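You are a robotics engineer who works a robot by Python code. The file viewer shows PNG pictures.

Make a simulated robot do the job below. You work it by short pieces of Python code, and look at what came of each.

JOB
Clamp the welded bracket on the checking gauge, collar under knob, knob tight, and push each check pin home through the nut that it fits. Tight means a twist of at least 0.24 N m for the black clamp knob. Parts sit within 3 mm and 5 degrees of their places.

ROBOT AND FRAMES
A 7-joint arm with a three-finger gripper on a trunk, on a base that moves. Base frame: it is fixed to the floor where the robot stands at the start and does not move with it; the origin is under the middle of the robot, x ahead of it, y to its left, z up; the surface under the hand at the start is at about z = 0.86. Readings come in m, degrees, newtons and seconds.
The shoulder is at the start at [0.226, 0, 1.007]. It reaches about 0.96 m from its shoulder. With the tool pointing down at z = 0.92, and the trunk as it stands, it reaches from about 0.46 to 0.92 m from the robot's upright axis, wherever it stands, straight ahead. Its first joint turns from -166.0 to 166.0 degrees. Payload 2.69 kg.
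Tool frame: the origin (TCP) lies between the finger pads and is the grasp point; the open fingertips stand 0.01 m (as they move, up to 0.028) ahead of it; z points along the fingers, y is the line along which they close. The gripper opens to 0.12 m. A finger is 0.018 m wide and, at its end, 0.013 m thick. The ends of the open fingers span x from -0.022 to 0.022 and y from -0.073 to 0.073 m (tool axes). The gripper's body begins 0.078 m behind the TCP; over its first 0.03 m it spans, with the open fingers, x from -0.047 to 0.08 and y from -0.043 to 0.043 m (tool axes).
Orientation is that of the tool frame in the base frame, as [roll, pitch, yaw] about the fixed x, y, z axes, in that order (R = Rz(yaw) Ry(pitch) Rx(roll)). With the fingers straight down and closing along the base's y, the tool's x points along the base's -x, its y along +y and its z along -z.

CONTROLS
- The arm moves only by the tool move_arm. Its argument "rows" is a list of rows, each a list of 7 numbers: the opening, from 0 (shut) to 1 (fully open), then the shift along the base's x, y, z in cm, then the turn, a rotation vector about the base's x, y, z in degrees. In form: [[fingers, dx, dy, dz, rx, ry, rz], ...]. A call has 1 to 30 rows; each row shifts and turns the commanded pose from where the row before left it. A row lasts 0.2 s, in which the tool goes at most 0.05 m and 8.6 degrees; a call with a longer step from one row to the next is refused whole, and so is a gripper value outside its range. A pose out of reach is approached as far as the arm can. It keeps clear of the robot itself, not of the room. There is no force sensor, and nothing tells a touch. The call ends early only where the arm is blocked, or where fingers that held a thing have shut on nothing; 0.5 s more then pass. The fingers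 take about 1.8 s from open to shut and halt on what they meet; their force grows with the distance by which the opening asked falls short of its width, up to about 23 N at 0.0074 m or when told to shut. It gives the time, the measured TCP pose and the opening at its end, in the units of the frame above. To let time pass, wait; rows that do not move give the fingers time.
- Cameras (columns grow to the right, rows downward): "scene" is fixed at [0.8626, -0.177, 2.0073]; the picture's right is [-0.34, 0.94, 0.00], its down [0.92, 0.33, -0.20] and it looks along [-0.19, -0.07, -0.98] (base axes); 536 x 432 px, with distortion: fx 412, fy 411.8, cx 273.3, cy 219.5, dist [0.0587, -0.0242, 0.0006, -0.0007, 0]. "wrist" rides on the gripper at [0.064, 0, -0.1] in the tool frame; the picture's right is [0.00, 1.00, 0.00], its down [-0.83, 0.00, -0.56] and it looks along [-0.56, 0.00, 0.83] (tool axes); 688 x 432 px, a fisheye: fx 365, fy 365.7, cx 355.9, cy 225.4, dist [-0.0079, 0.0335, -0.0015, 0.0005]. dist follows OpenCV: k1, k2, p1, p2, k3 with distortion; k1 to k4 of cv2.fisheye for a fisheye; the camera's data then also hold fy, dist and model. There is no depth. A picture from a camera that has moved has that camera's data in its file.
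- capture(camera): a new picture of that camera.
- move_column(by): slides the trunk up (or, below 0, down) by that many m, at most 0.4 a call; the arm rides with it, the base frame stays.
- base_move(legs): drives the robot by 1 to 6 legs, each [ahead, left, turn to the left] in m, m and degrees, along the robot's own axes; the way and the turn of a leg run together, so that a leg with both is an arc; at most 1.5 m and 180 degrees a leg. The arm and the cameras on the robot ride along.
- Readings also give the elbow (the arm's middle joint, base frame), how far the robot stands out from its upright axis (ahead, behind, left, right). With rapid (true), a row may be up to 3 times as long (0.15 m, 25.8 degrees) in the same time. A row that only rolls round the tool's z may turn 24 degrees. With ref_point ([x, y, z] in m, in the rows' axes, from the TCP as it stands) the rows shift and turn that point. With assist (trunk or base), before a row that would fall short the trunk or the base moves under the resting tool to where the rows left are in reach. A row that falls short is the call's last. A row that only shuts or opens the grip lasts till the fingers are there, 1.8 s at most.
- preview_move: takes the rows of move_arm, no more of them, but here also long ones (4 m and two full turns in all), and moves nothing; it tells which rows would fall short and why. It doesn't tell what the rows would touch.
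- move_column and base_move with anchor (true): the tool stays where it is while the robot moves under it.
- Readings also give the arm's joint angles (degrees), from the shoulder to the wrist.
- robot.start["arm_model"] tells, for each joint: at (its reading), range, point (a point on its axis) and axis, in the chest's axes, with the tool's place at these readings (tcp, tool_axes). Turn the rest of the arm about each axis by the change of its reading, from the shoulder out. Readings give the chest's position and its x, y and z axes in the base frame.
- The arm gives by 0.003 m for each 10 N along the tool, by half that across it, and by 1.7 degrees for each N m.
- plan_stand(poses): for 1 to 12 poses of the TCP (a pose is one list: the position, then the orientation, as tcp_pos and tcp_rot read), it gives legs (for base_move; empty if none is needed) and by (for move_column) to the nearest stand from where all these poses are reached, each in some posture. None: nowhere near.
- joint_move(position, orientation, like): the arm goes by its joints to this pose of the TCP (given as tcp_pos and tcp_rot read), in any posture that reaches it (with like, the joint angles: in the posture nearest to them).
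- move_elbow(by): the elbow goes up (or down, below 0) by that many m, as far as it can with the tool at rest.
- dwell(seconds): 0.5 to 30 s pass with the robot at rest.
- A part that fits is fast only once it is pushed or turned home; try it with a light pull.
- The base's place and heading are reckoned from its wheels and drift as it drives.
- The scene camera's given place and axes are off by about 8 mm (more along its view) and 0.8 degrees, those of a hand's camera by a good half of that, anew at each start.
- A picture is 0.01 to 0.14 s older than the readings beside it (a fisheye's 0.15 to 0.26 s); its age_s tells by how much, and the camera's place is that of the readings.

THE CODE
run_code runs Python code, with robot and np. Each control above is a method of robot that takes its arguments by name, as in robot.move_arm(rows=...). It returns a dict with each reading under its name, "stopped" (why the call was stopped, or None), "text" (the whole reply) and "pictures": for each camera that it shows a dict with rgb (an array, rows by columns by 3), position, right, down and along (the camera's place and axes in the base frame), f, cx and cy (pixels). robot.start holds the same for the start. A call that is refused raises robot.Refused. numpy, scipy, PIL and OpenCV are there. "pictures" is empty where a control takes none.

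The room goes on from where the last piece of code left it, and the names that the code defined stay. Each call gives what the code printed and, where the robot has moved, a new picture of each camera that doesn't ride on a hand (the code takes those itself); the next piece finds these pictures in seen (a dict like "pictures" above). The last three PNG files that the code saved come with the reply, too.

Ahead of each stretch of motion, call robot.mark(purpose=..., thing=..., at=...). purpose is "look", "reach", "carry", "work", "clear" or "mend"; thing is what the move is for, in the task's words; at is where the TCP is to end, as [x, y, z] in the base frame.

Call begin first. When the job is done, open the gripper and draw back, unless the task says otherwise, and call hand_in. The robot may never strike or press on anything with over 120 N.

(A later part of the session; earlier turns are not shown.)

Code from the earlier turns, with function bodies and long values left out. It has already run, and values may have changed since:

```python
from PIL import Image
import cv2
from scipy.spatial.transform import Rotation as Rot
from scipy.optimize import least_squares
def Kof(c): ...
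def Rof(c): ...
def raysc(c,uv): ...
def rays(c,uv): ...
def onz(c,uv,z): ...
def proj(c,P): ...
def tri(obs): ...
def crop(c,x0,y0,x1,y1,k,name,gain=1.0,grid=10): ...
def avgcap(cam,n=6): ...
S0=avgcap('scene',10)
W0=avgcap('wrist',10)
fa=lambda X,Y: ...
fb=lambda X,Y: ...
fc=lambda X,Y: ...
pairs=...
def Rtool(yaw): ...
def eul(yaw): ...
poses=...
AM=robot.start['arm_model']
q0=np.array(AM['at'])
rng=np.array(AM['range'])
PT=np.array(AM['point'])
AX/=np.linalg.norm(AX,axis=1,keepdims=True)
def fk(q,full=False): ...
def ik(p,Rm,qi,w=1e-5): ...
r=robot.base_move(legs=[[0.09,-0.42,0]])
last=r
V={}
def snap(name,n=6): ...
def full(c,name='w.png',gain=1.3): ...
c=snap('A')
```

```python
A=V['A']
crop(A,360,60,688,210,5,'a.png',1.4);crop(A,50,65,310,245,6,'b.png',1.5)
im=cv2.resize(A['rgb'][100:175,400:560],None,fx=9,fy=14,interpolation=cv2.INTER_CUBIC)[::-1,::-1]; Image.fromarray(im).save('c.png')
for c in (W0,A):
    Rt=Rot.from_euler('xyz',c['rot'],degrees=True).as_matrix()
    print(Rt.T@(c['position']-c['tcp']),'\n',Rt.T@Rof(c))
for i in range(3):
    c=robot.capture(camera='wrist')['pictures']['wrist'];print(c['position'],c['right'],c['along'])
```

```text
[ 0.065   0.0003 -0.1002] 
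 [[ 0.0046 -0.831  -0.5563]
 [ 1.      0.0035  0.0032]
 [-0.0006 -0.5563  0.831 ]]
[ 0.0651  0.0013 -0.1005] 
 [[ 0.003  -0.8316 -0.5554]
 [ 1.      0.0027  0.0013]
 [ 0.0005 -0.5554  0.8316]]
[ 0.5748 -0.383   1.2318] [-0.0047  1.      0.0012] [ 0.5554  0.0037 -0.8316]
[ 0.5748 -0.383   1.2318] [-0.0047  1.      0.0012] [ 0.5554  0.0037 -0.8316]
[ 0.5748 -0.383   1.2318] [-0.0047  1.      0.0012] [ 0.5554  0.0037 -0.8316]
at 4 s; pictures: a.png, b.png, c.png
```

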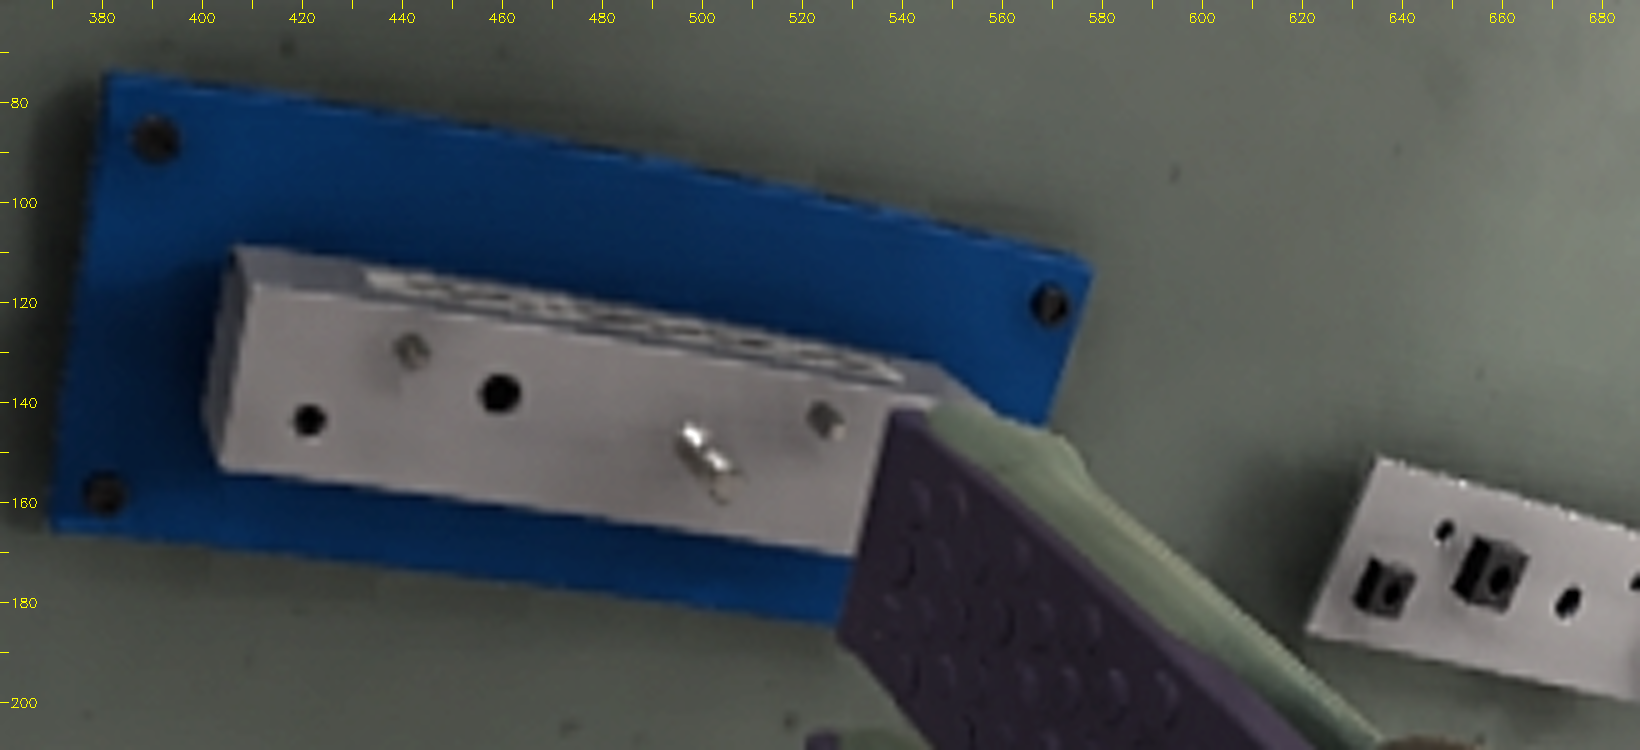

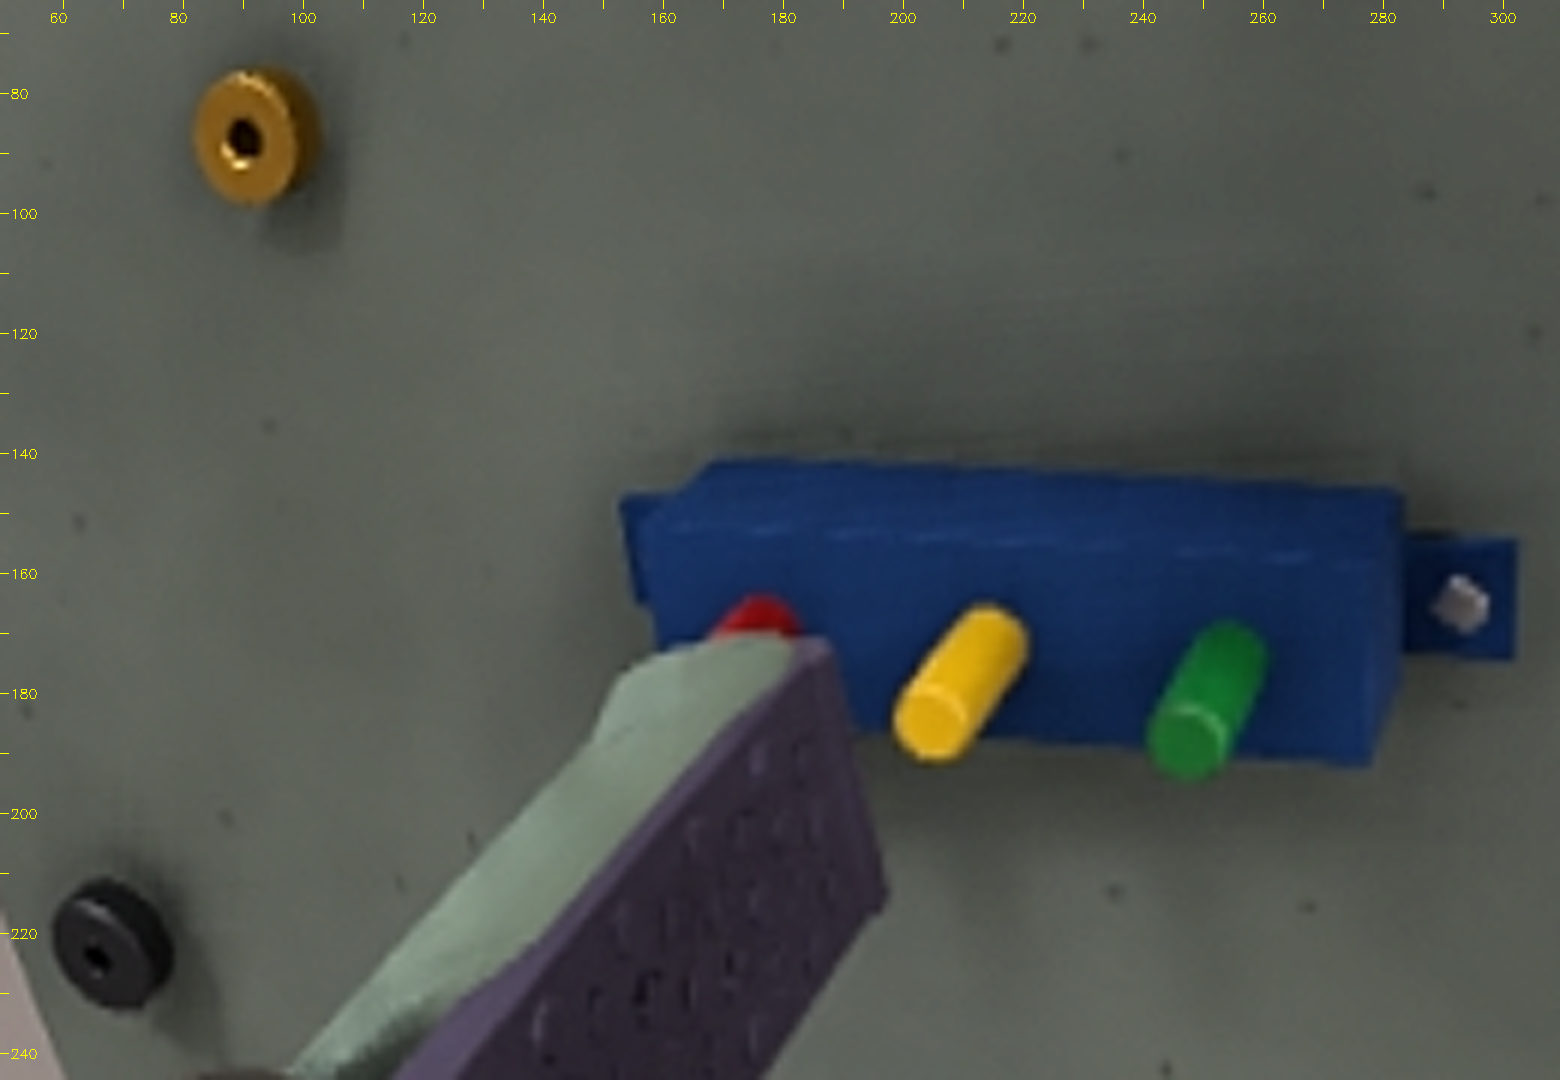

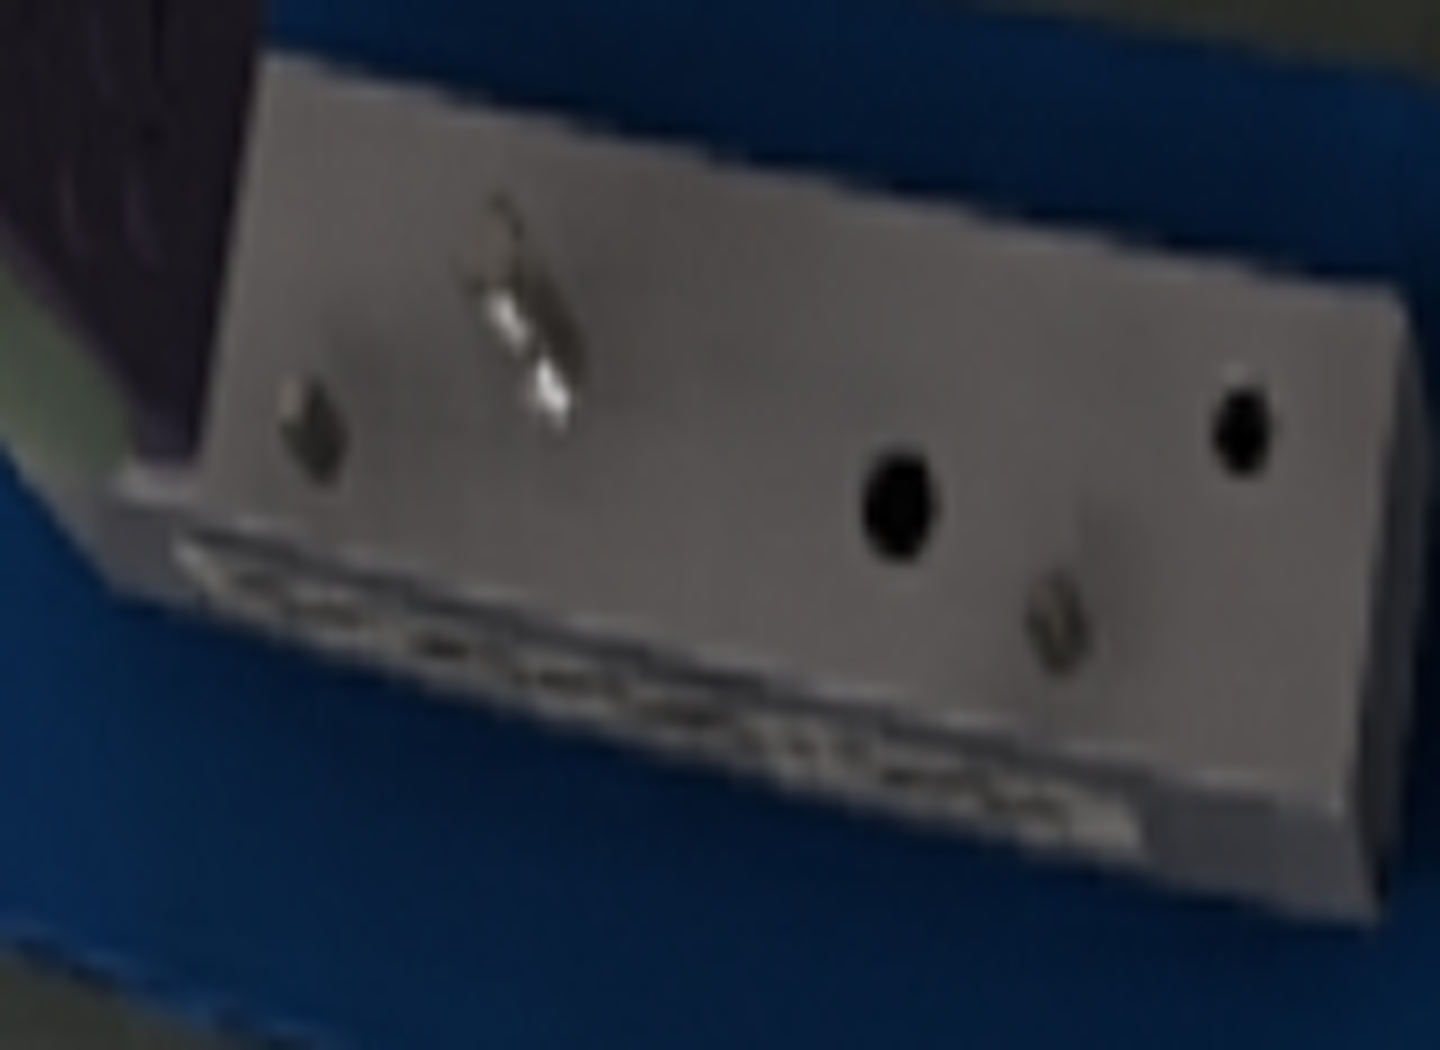

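```python
class St: pass
st=St(); st.p=np.array([0.6400,-0.3832,1.1314]); st.R=Rtool(0); st.g=1.0
LOG=[]
def Rmeas(r=None): return Rot.from_euler('xyz',(r or last)['tcp_rot'],degrees=True)
def ypr(R): 
    e=(R*Rtool(0).inv()).as_euler('zxy',degrees=True); return e  # yaw, tilt about base x, tilt about base y
def send(rows,quiet=False,**kw):
    global last
    rows=[[float(x) for x in r_] for r_ in rows]
    last=robot.move_arm(rows=rows,**kw)
    for r_ in rows:
        st.p=st.p+np.array(r_[1:4])/100; st.R=Rot.from_rotvec(r_[4:7],degrees=True)*st.R; st.g=r_[0]
    LOG.append((st.p.copy(),st.R,last))
    if last['stopped'] or 'short' in last['text']: print('!!',last['text'])
    if not quiet: print('t',last['time'],'cmd',st.p,'err mm',((np.array(last['tcp_pos'])-st.p)*1000).round(1),'ypr',ypr(Rmeas()).round(2),'rerr',(Rmeas()*st.R.inv()).as_rotvec(degrees=True).round(2),'grip',last['grip_width'],'q',last['joint angles'])
    return last
def mkrows(pts,R=None,g=None,v=0.04,wmax=8.0,n=None,gspan=(0,1),rspan=(0,1),ease=True,blend=0.03):
    pts=np.vstack([st.p,np.array(pts,float).reshape(-1,3)])
    path=[pts[0]]
    for i in range(1,len(pts)-1):
        a=pts[i-1]-pts[i];b=pts[i+1]-pts[i];d=min(blend,np.linalg.norm(a)/2,np.linalg.norm(b)/2)
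        pa=pts[i]+a/np.linalg.norm(a)*d;pb=pts[i]+b/np.linalg.norm(b)*d
        for t in np.linspace(0,1,9): path.append((1-t)**2*pa+2*t*(1-t)*pts[i]+t*t*pb)
    path.append(pts[-1]); path=np.array(path)
    s=np.r_[0,np.cumsum(np.linalg.norm(np.diff(path,axis=0),axis=1))]; L=s[-1]
    R=st.R if R is None else R; g=st.g if g is None else g
    rv=(R*st.R.inv()).as_rotvec(degrees=True); ang=np.linalg.norm(rv)
    N=n or 1
    while True:
        wts=np.ones(N)
        if ease and N>=3: wts[0]=wts[-1]=0.45
        if ease and N>=7: wts[0]=wts[-1]=0.3; wts[1]=wts[-2]=0.7
        u=np.r_[0,np.cumsum(wts)/wts.sum()]; ur=np.clip((u-rspan[0])/(rspan[1]-rspan[0]),0,1)
        if np.diff(u).max()*L<=v+1e-9 and np.diff(ur).max()*ang<=wmax: break
        N+=1
    P=np.stack([np.interp(u*L,s,path[:,k]) for k in range(3)],1) if L>0 else np.repeat(path[:1],N+1,0)
    ug=np.clip((u-gspan[0])/(gspan[1]-gspan[0]),0,1)
    return [[st.g+(g-st.g)*ug[i+1],*((P[i+1]-P[i])*100),*(rv*(ur[i+1]-ur[i]))] for i in range(N)]
def go(pts,R=None,g=None,**kw): return send(mkrows(pts,R,g,**kw))
rows=mkrows([[0.675,-0.31,1.06],[0.705,-0.225,1.005],[0.727,0.055,0.96]],Rtool(84.5),1.0,rspan=(0,.4))
print(len(rows),robot.preview_move(rows=[[float(x) for x in r_] for r_ in rows])['text'])
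```

```text
29 every row is in reach
at 4 s; pictures: scene
```

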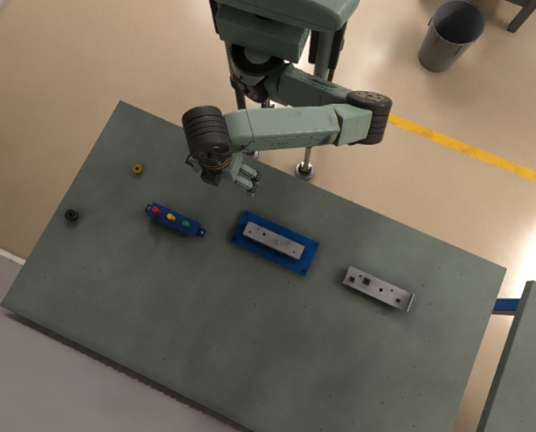

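```python
import time
robot.mark(purpose='reach',thing='welded bracket',at=[0.727,0.06,0.96])
go([[0.680,-0.305,1.035]],Rtool(30),0.95)
c1=robot.capture(camera='wrist')['pictures']['wrist']; time.sleep(0.4)
B=snap('B'); print(c1['position'],B['position'],c1['age_s'],B['age_s'])
g1=cv2.cvtColor(c1['rgb'],cv2.COLOR_RGB2GRAY).astype(np.float32);g2=cv2.cvtColor(B['rgb'],cv2.COLOR_RGB2GRAY).astype(np.float32)
print(cv2.phaseCorrelate(g1[50:300,230:490],g2[50:300,230:490]))
go([[0.703,-0.225,0.995]],Rtool(84.5),0.85); time.sleep(0.4)
C=snap('C')
full(B,'a.png');full(C,'b.png')
for c in (B,C):
    Rt=Rot.from_euler('xyz',c['rot'],degrees=True).as_matrix()
    print(Rt.T@(c['position']-c['tcp']),'\n',Rt.T@Rof(c))
print(last['text'])
```

```text
t 5.1 cmd [ 0.68  -0.305  1.035] err mm [-1.6  0.2  0.3] ypr [30.1  -0.14  0.04] rerr [-0.14  0.04  0.1 ] grip 0.1142 q [-80.6, 112.0, 62.3, 111.3, 58.4, 105.3, 109.4]
[ 0.6234 -0.334   1.1349] [ 0.6234 -0.334   1.1349] 0.196 0.196
((0.009494376846589603, 0.002591378378610898), 1.026504399504485)
t 7.4 cmd [ 0.703 -0.225  0.995] err mm [0.6 2.5 2.2] ypr [84.6  -0.28  0.23] rerr [-0.28  0.23  0.1 ] grip 0.1028 q [-85.7, 112.7, 72.1, 105.5, 62.8, 99.8, 69.7]
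[ 0.0624  0.0021 -0.0995] 
 [[ 0.0041 -0.8301 -0.5576]
 [ 1.      0.003   0.0029]
 [-0.0007 -0.5576  0.8302]]
[ 0.0645  0.0006 -0.0981] 
 [[ 0.0034 -0.8303 -0.5573]
 [ 1.      0.0034  0.001 ]
 [ 0.001  -0.5573  0.8303]]
time: 7.4
tcp_pos: [0.7036, -0.2225, 0.9972]
tcp_rot: [179.8, -0.3, -95.4]
grip_width: 0.1028
joint angles: [-85.7, 112.7, 72.1, 105.5, 62.8, 99.8, 69.7]
elbow: [0.3765, -0.0999, 1.1528]
joints allow a turn about the tool's z of: [100.0, 0.0]
trunk travel left (down, up): [-0.584, 0.029]
robot x, y, heading: [0.0868, -0.4221, -0.0]
stands out: [0.688, 0.306, 0.399, 0.306]
chest position: [0.2151, -0.4228, 1.0066]
chest axes: [[1.0, 0.0011, 0.0], [-0.0011, 1.0, 0.0], [0.0, 0.0, 1.0]]
at 7 s; pictures: scene, a.png, b.png
```

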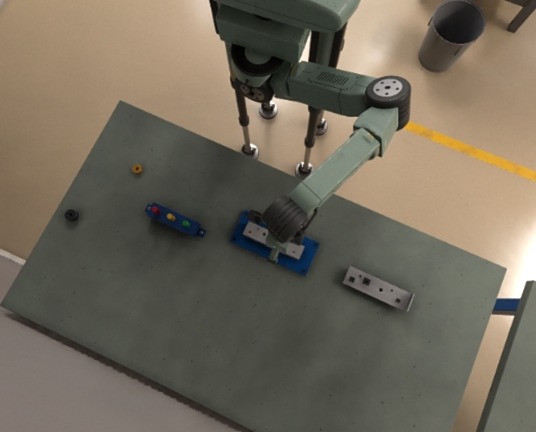

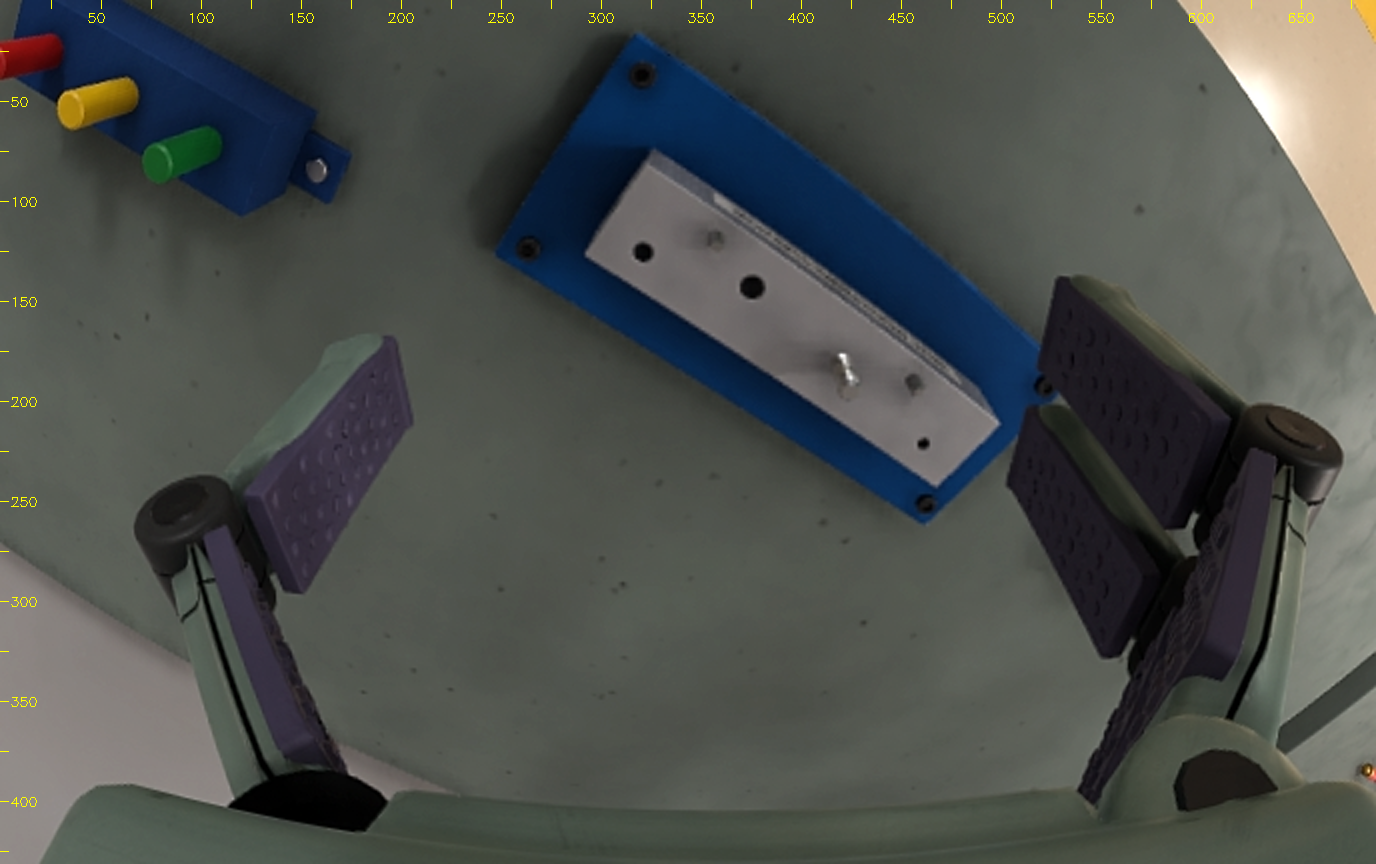

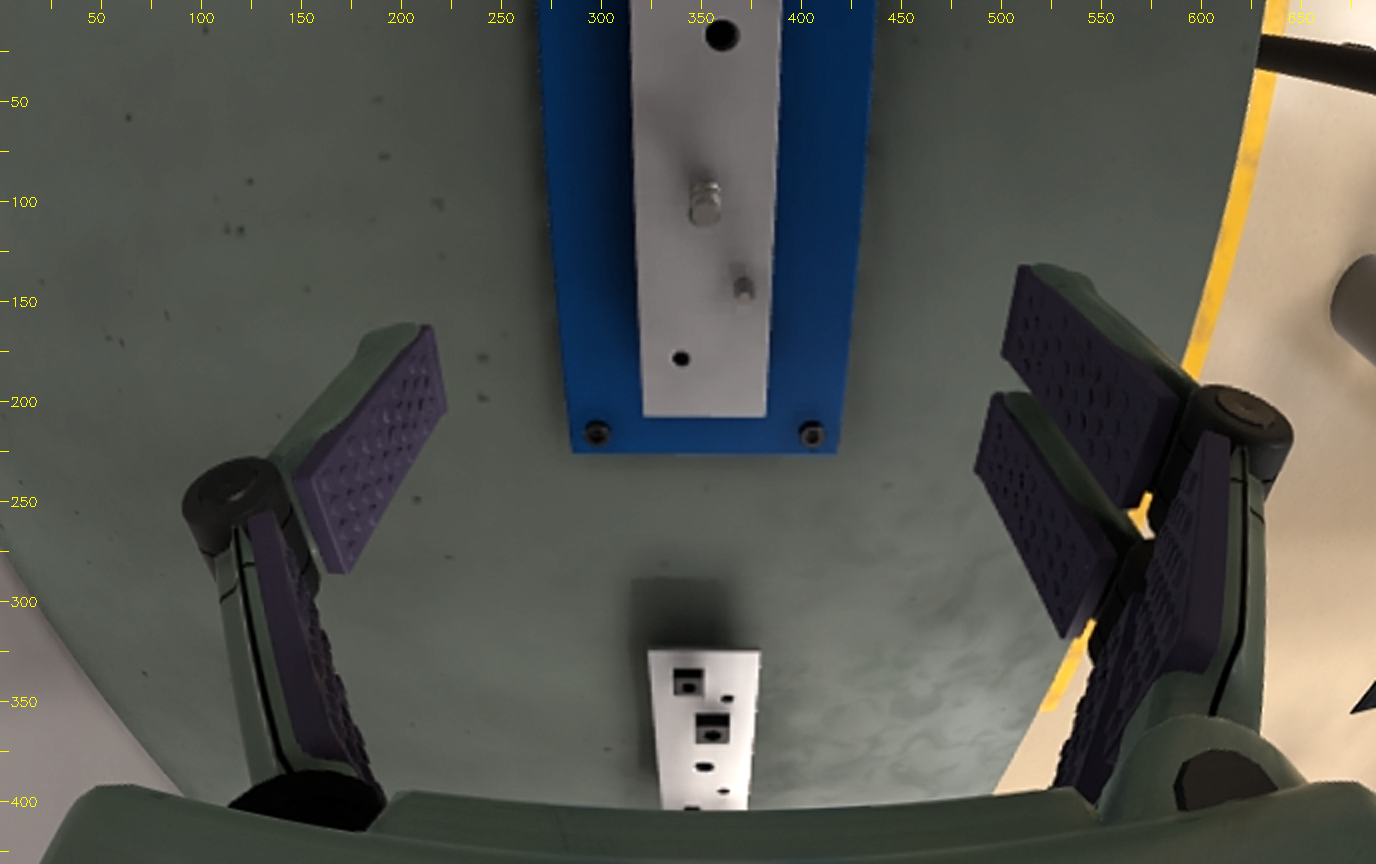

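```python
print(tri([(A,(673.2,179.8)),(C,(351.7,382.8))]),tri([(A,(648.6,165.6)),(C,(363.5,348.8))]))
go([[0.722,0.015,0.965]],Rtool(84.5),0.68)
D=snap('D'); full(D,'a.png')
crop(C,290,0,420,230,5,'b.png',1.4);crop(B,280,60,510,260,6,'c.png',1.4)
```

```text
(array([0.7348, 0.074 , 0.8714]), [0.2725573422141418, 0.4126079691856226]) (array([0.7165, 0.0086, 0.8729]), [0.45124542747936053, 0.6321268441077232])
t 9.7 cmd [0.722 0.015 0.965] err mm [0.4 2.9 2. ] ypr [84.3   0.01  0.1 ] rerr [ 0.01  0.1  -0.2 ] grip 0.0823 q [-83.7, 106.1, 81.4, 69.9, 77.5, 103.4, 106.9]
at 10 s; pictures: scene, a.png, b.png, c.png
```

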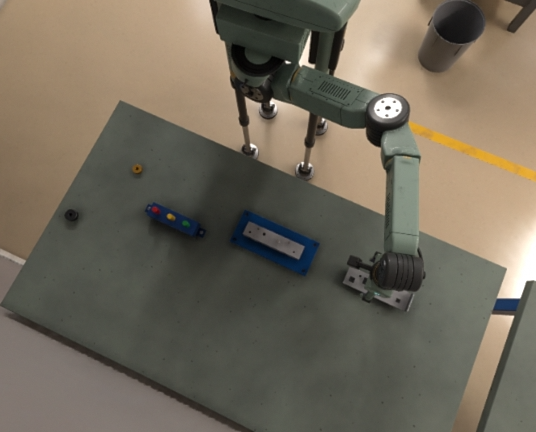

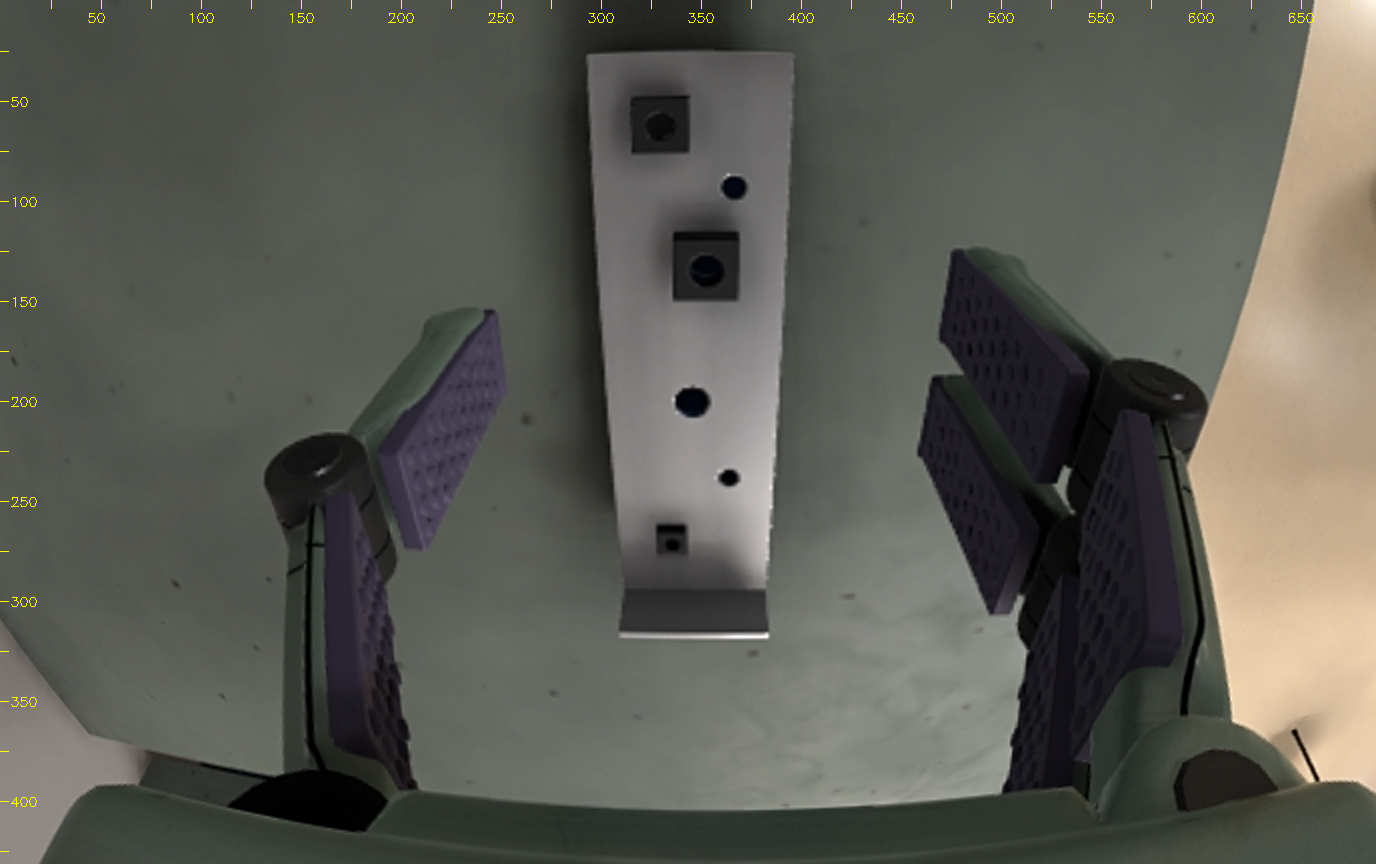

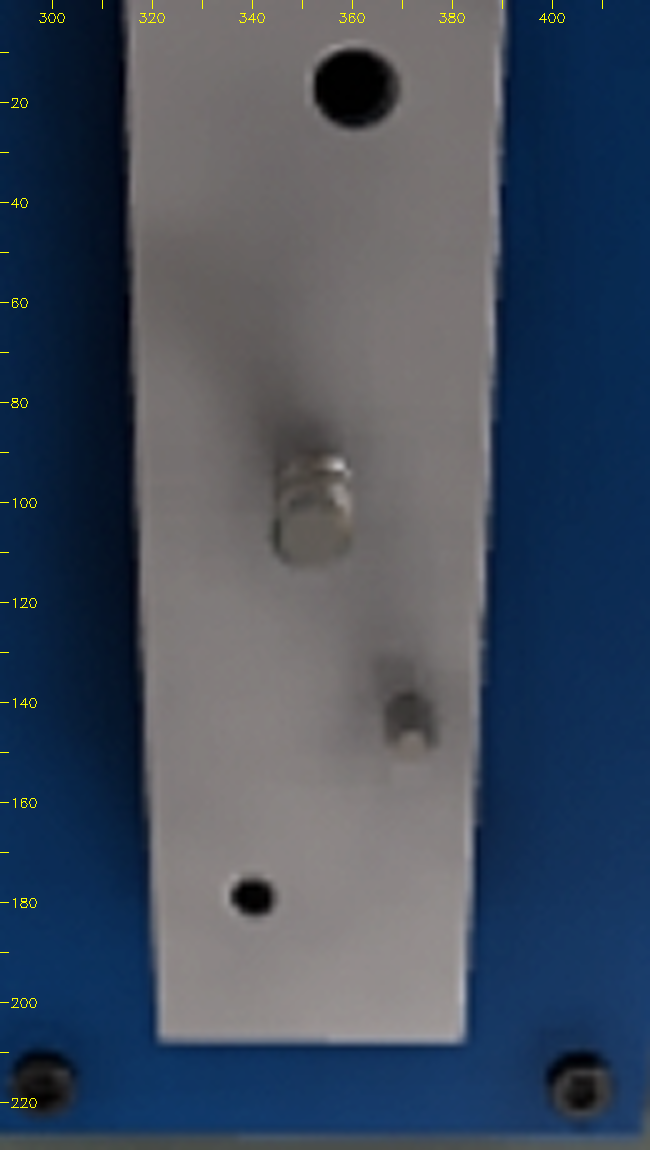

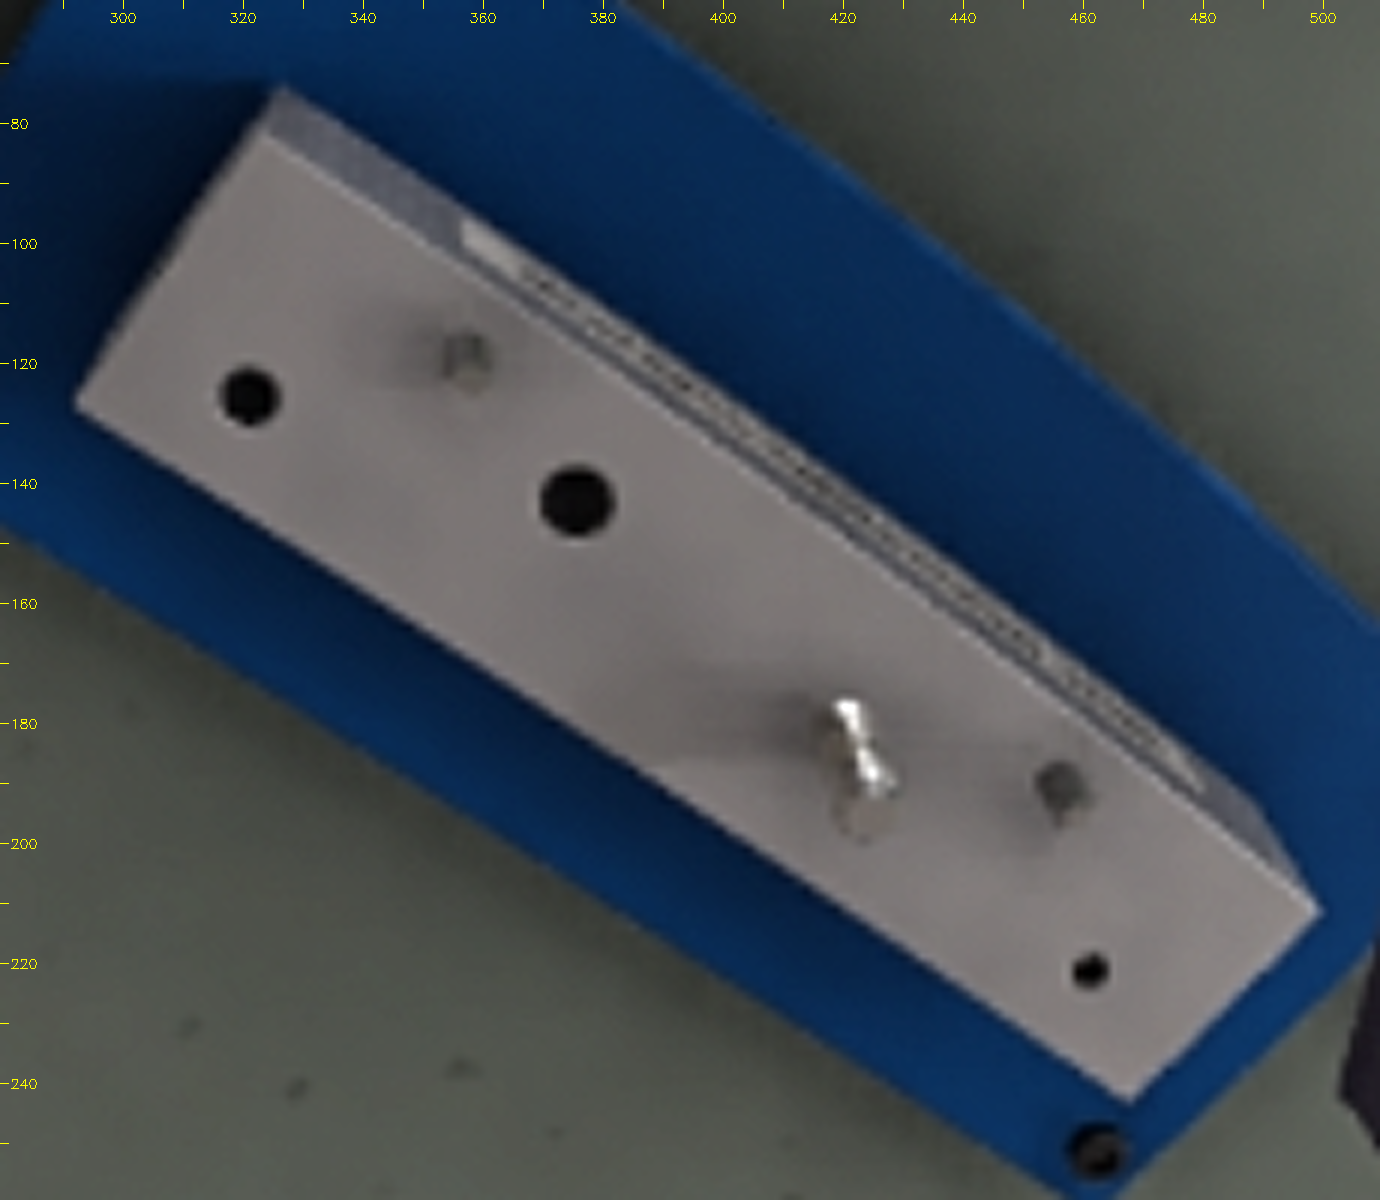

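```python
from scipy import ndimage as ndi
V['W0']=W0; V['S0']=S0
def gray(c): return c['rgb'].astype(float).mean(2)
def blob(c,uv,r,ch=None):
    g=gray(c) if ch is None else c['rgb'][...,ch].astype(float); u,v=uv
    for it in range(4):
        xs=np.arange(-r*1.0,r*1.0+.01,.25); X,Y=np.meshgrid(xs,xs); rr=np.hypot(X,Y)
        p=ndi.map_coordinates(g,[v+Y,u+X],order=1,mode='nearest')
        bg=np.median(p[(rr>r*.85)&(rr<=r)]); mn=np.percentile(p[rr<r*.8],3)
        w=np.clip(((bg-p)/(bg-mn)-.3)/.35,0,1)*(rr<=r)
        u+=(w*X).sum()/w.sum(); v+=(w*Y).sum()/w.sum()
    return np.array([u,v])
OBS={}
def add(n,v,uv,r=None,s=None,ch=None):
    if r: uv=blob(V[v],uv,r,ch)
    OBS[(n,v)]=(np.array(uv,float),s or (0.2 if r else 0.5))
fA=lambda X,Y:(360+(X+.5)/5-.5,60+(Y+.5)/5-.5); fB=lambda X,Y:(280+(X+.5)/6-.5,60+(Y+.5)/6-.5); fC=lambda X,Y:(290+(X+.5)/5-.5,(Y+.5)/5-.5)
h=lambda X,Y:((X+.5)/2-.5,(Y+.5)/2-.5)
add('gm','A',fA(310,420),6);add('gl','A',fA(500,393),7);add('gm','B',fB(249,396),8);add('gl','B',fB(577,501),9);add('gs','B',fB(1090,970),6)
add('gl','C',fC(356,87),12);add('gs','C',fC(253,897),7);add('gm','W0',(83.5,218),3.5,.3);add('gl','W0',(102.3,213.2),4.5,.3)
add('gm','S0',fc(390,416),2.5);add('gl','S0',fc(574,443),3);add('gs','S0',fc(960,677),2.5)
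for n,v,uv,r in [('bl1','A',fA(155,139),7),('bl2','A',fA(104,494),6.5),('br1','A',fA(1049,304),5.5),('bl1','B',h(641,75),10),('bl2','B',h(527,248),9),('br2','B',h(925,503),7),('br2','C',h(596,433),8.5),('br1','C',h(812,434),8.5),('br1','W0',(201.3,184),6),('br2','W0',(208,238),5.2),('bl1','W0',(68.2,176.5),4.5)]: add(n,v,uv,r,.4,2)
for n,uv in [('br1',fc(1234,583)),('br2',fc(1084,919)),('bl1',fc(346,187)),('bl2',fc(186,510))]: add(n,'S0',uv,None,.3)
add('gc1','B',fB(73,404));add('gc2','B',fB(262,130));add('gc3','B',fB(1325,911));add('gc4','B',fB(1130,1105))
add('gc3','C',fC(466,1043));add('gc4','C',fC(158,1042));add('gc1','A',fA(219,468));add('gc2','A',fA(251,283))
add('h1','A',(648.6,165.6),4,.4);add('hc','A',(673.2,179.8),5,.4);add('h1','C',(363.5,348.8),5,.3);add('hc','C',(351.7,382.8),7,.3);add('h2','C',h(723,791),4.5,.3)
add('h1','D',h(734,187),10);add('hc','D',h(692,402),12);add('h2','D',h(729,477),8)
for n in ('h1','hc','h2'): add(n,'S0',pairs[n][0],2.6 if n!='hc' else 3.4);add(n,'W0',pairs[n][1],5 if n!='hc' else 7)
for n in ('c1','c2','f1','f2'): add(n,'W0',pairs[n][1],None,.7)
add('c1','D',h(794,52));add('c2','D',h(587,54));add('c1','C',h(760,650));add('c2','C',h(648,650));add('c1','A',fA(1379,457));add('c2','A',fA(1306,632));add('f1','D',h(769,635));add('f2','D',h(619,635))
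CAM0=np.array([0.064,0.0005,-0.0997]); RC0=Rot.from_matrix(np.array([[0.0038,-0.8307,-0.5567],[1,0.0032,0.0021],[0,-0.5567,0.8307]]))
def toolprior(c):
    Ra=Rot.from_euler('xyz',c['rot'],degrees=True); Rb=Rot.from_matrix(Rof(c))*RC0.inv()
    R=Rot.concatenate([Ra,Rb]).mean(); pb=np.array(c['position'])-R.apply(CAM0)
    return (c['tcp']+pb)/2,R,pb
def withpose(c,p,R):
    d=dict(c); M=R.as_matrix(); d['position']=p; d['right'],d['down'],d['along']=M[:,0],M[:,1],M[:,2]; return d
PLANES={'gauge':['gm','gl','gs','gc1','gc2','gc3','gc4'],'br':['h1','hc','h2','c1','c2'],'bolt':['bl1','bl2','br1','br2'],'table':[]}
EXTRA=[]
SOL={}
def BA(verbose=True,sp=0.0008,sr=0.10):
    global CV,PTS,MT,MR,TP,PZ
    views=sorted({v for n,v in OBS}); names=sorted({n for n,v in OBS})
    inpl={n:k for k,l in PLANES.items() for n in l}
    names=[n for n in names if sum((n,v) in OBS for v in views)>=2 or n in inpl]
    pl=[k for k in PLANES if PLANES[k]]
    pri={v:(toolprior(V[v])[:2] if v[0]!='S' else (np.array(V[v]['position']),Rot.from_matrix(Rof(V[v])))) for v in views}
    P0=[]
    for n in names:
        if n in SOL: P0.append(SOL[n])
        else:
            o=[((CV.get(v,V[v]) if 'CV' in globals() else V[v]),OBS[(n,v)][0]) for v in views if (n,v) in OBS]
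            P0.append(onz(*o[0],PZ[inpl[n]])[0] if ('PZ' in globals() and inpl.get(n) in PZ) else tri(o)[0])
    P0=np.array(P0); ni={n:i for i,n in enumerate(names)}
    z0=[np.mean([P0[ni[n]][2] for n in PLANES[k] if n in ni]) for k in pl]
    ov={v:([ni[n] for n in names if (n,v) in OBS],np.array([OBS[(n,v)][0] for n in names if (n,v) in OBS]),np.array([OBS[(n,v)][1] for n in names if (n,v) in OBS])) for v in views}
    nv=len(views); o1=9+6*nv; o2=o1+len(pl)
    x0=np.r_[SOL.get('_m',np.zeros(9)),np.concatenate([SOL.get('_v'+v,np.zeros(6)) for v in views]),z0,P0.ravel()]
    def cams(x):
        mt=CAM0+x[:3]; mr=Rot.from_rotvec(x[3:6])*RC0; out={};tp={}
        for i,v in enumerate(views):
            d=x[9+6*i:15+6*i]; p=pri[v][0]+d[:3]; R=Rot.from_rotvec(d[3:])*pri[v][1]
            if v=='W0':
                Rz=Rot.from_rotvec([0,0,x[8]]); p=Rz.apply(p)+[x[6],x[7],0]; R=Rz*R
            tp[v]=(p,R)
            out[v]=withpose(V[v],p,R) if v[0]=='S' else withpose(V[v],p+R.apply(mt),R*mr)
        return out,mt,mr,tp
    def f(x):
        cs,mt,mr,tp=cams(x); P=x[o2:].reshape(-1,3)
        res=[x[:3]/.004,x[3:6]/np.radians(.5),x[6:8]/.01,[x[8]/.02]]
        for i,v in enumerate(views):
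            d=x[9+6*i:15+6*i]
            res+=[d[:3]/(.012 if v[0]=='S' else sp),d[3:]/np.radians(.9 if v[0]=='S' else sr)]
            idx,uv,sg=ov[v]; e=((proj(cs[v],P[idx])-uv)/sg[:,None]).ravel()
            res.append(np.sign(e)*np.sqrt(8*(np.sqrt(1+e*e/4)-1)))
        for j,k in enumerate(pl): res.append((P[[ni[n] for n in PLANES[k] if n in ni],2]-x[o1+j])/.0002)
        for e in EXTRA: res.append(e(mt,mr,tp,{n:P[i] for n,i in ni.items()}))
        return np.concatenate(res)
    r=least_squares(f,x0,x_scale=1e-3,method='lm',max_nfev=25*len(x0))
    CV,MT,MR,TP=cams(r.x); PTS=dict(zip(names,r.x[o2:].reshape(-1,3))); PZ=dict(zip(pl,r.x[o1:o2]))
    SOL.update(PTS); SOL['_m']=r.x[:9]
    for i,v in enumerate(views): SOL['_v'+v]=r.x[9+6*i:15+6*i]
    sd=np.sqrt(np.diag(np.linalg.pinv(r.jac.T@r.jac)))
    print('chi2',2*r.cost,'dof',len(r.fun)-len(x0),'mount mm',MT*1000,'+-',sd[:3]*1000,'rot',np.degrees(r.x[3:6]),'+-',np.degrees(sd[3:6]),'base',r.x[6:9]); print({k:round(v,4) for k,v in PZ.items()},sd[o1:o2])
    if verbose:
        for v in views:
            idx,uv,sg=ov[v]; e=proj(CV[v],r.x[o2:].reshape(-1,3)[idx])-uv
            print(v,len(idx),'rms',np.sqrt((e**2).mean()).round(2),'d',(SOL['_v'+v][:3]*1000).round(1),np.degrees(SOL['_v'+v][3:]).round(2), '' if v[0] in 'SW' else ('tcp-',((V[v]['tcp']-TP[v][0])*1000).round(1),'cam-',((toolprior(V[v])[2]-TP[v][0])*1000).round(1)))
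t=time.time();BA();print(time.time()-t)
for n in PTS: print(n,PTS[n])
```

```text
chi2 24.781600202067594 dof 81 mount mm [  61.8201   -0.3392 -100.4923] +- [1.1182 1.1472 3.8162] rot [ 0.0103  0.0183 -0.1919] +- [0.1154 0.1427 0.2297] base [ 0.0032 -0.0001 -0.0005]
{'gauge': np.float64(0.9017), 'br': np.float64(0.8828), 'bolt': np.float64(0.8733)} [0.0041 0.0041 0.0041]
A 11 rms 0.12 d [0.2 0.9 0.2] [ 0.02 -0.02  0.06] ('tcp-', array([ 0.4, -1.3, -0.6]), 'cam-', array([-0.8, -0.6,  0.2]))
B 10 rms 0.09 d [ 0.1 -1.5 -0.5] [-0.02 -0.01 -0.13] ('tcp-', array([-0.4,  0.3,  0.6]), 'cam-', array([0.2, 2.6, 0.4]))
C 11 rms 0.15 d [-0.4  0.5  0.1] [-0.    0.02  0.05] ('tcp-', array([ 0.4, -0.2,  0.7]), 'cam-', array([ 0.3, -0.7, -0.9]))
D 7 rms 0.06 d [ 0.1  0.1 -0.2] [-0.01 -0.    0.03] ('tcp-', array([ 0.1, -0.1,  0.9]), 'cam-', array([-0.2, -0. , -0.5]))
S0 10 rms 0.1 d [-1.7 -3.9 -8. ] [-0.68 -0.03 -0.53] 
W0 12 rms 0.18 d [ 0.  -0.   0.4] [-0.01  0.01  0.  ] 
0.5337574481964111
bl1 [ 0.6547 -0.3478  0.8733]
bl2 [ 0.7318 -0.3552  0.8733]
br1 [ 0.674  -0.1407  0.8733]
br2 [ 0.7516 -0.1477  0.8734]
c1 [ 0.6976 -0.034   0.8828]
c2 [ 0.7473 -0.0386  0.8828]
f1 [0.7143 0.1407 0.9029]
f2 [0.7641 0.1354 0.9039]
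gc1 [ 0.7136 -0.335   0.9017]
gc2 [ 0.6756 -0.3313  0.9017]
gc3 [ 0.6908 -0.1656  0.9017]
gc4 [ 0.7291 -0.169   0.9017]
gl [ 0.6955 -0.28    0.9018]
gm [ 0.703  -0.3179  0.9017]
gs [ 0.7151 -0.1881  0.9017]
h1 [ 0.715  -0.0003  0.8829]
h2 [0.7235 0.0893 0.8829]
hc [0.7319 0.0612 0.8829]
at 10 s; pictures: none, as the robot has not moved
```

```python
crop(A,100,160,210,310,8,'a.png',2.2);crop(W0,500,130,640,345,6,'b.png',2.2); crop(D,180,110,550,320,4,'c.png',2)
```

```text
at 10 s; pictures: a.png, b.png, c.png
```

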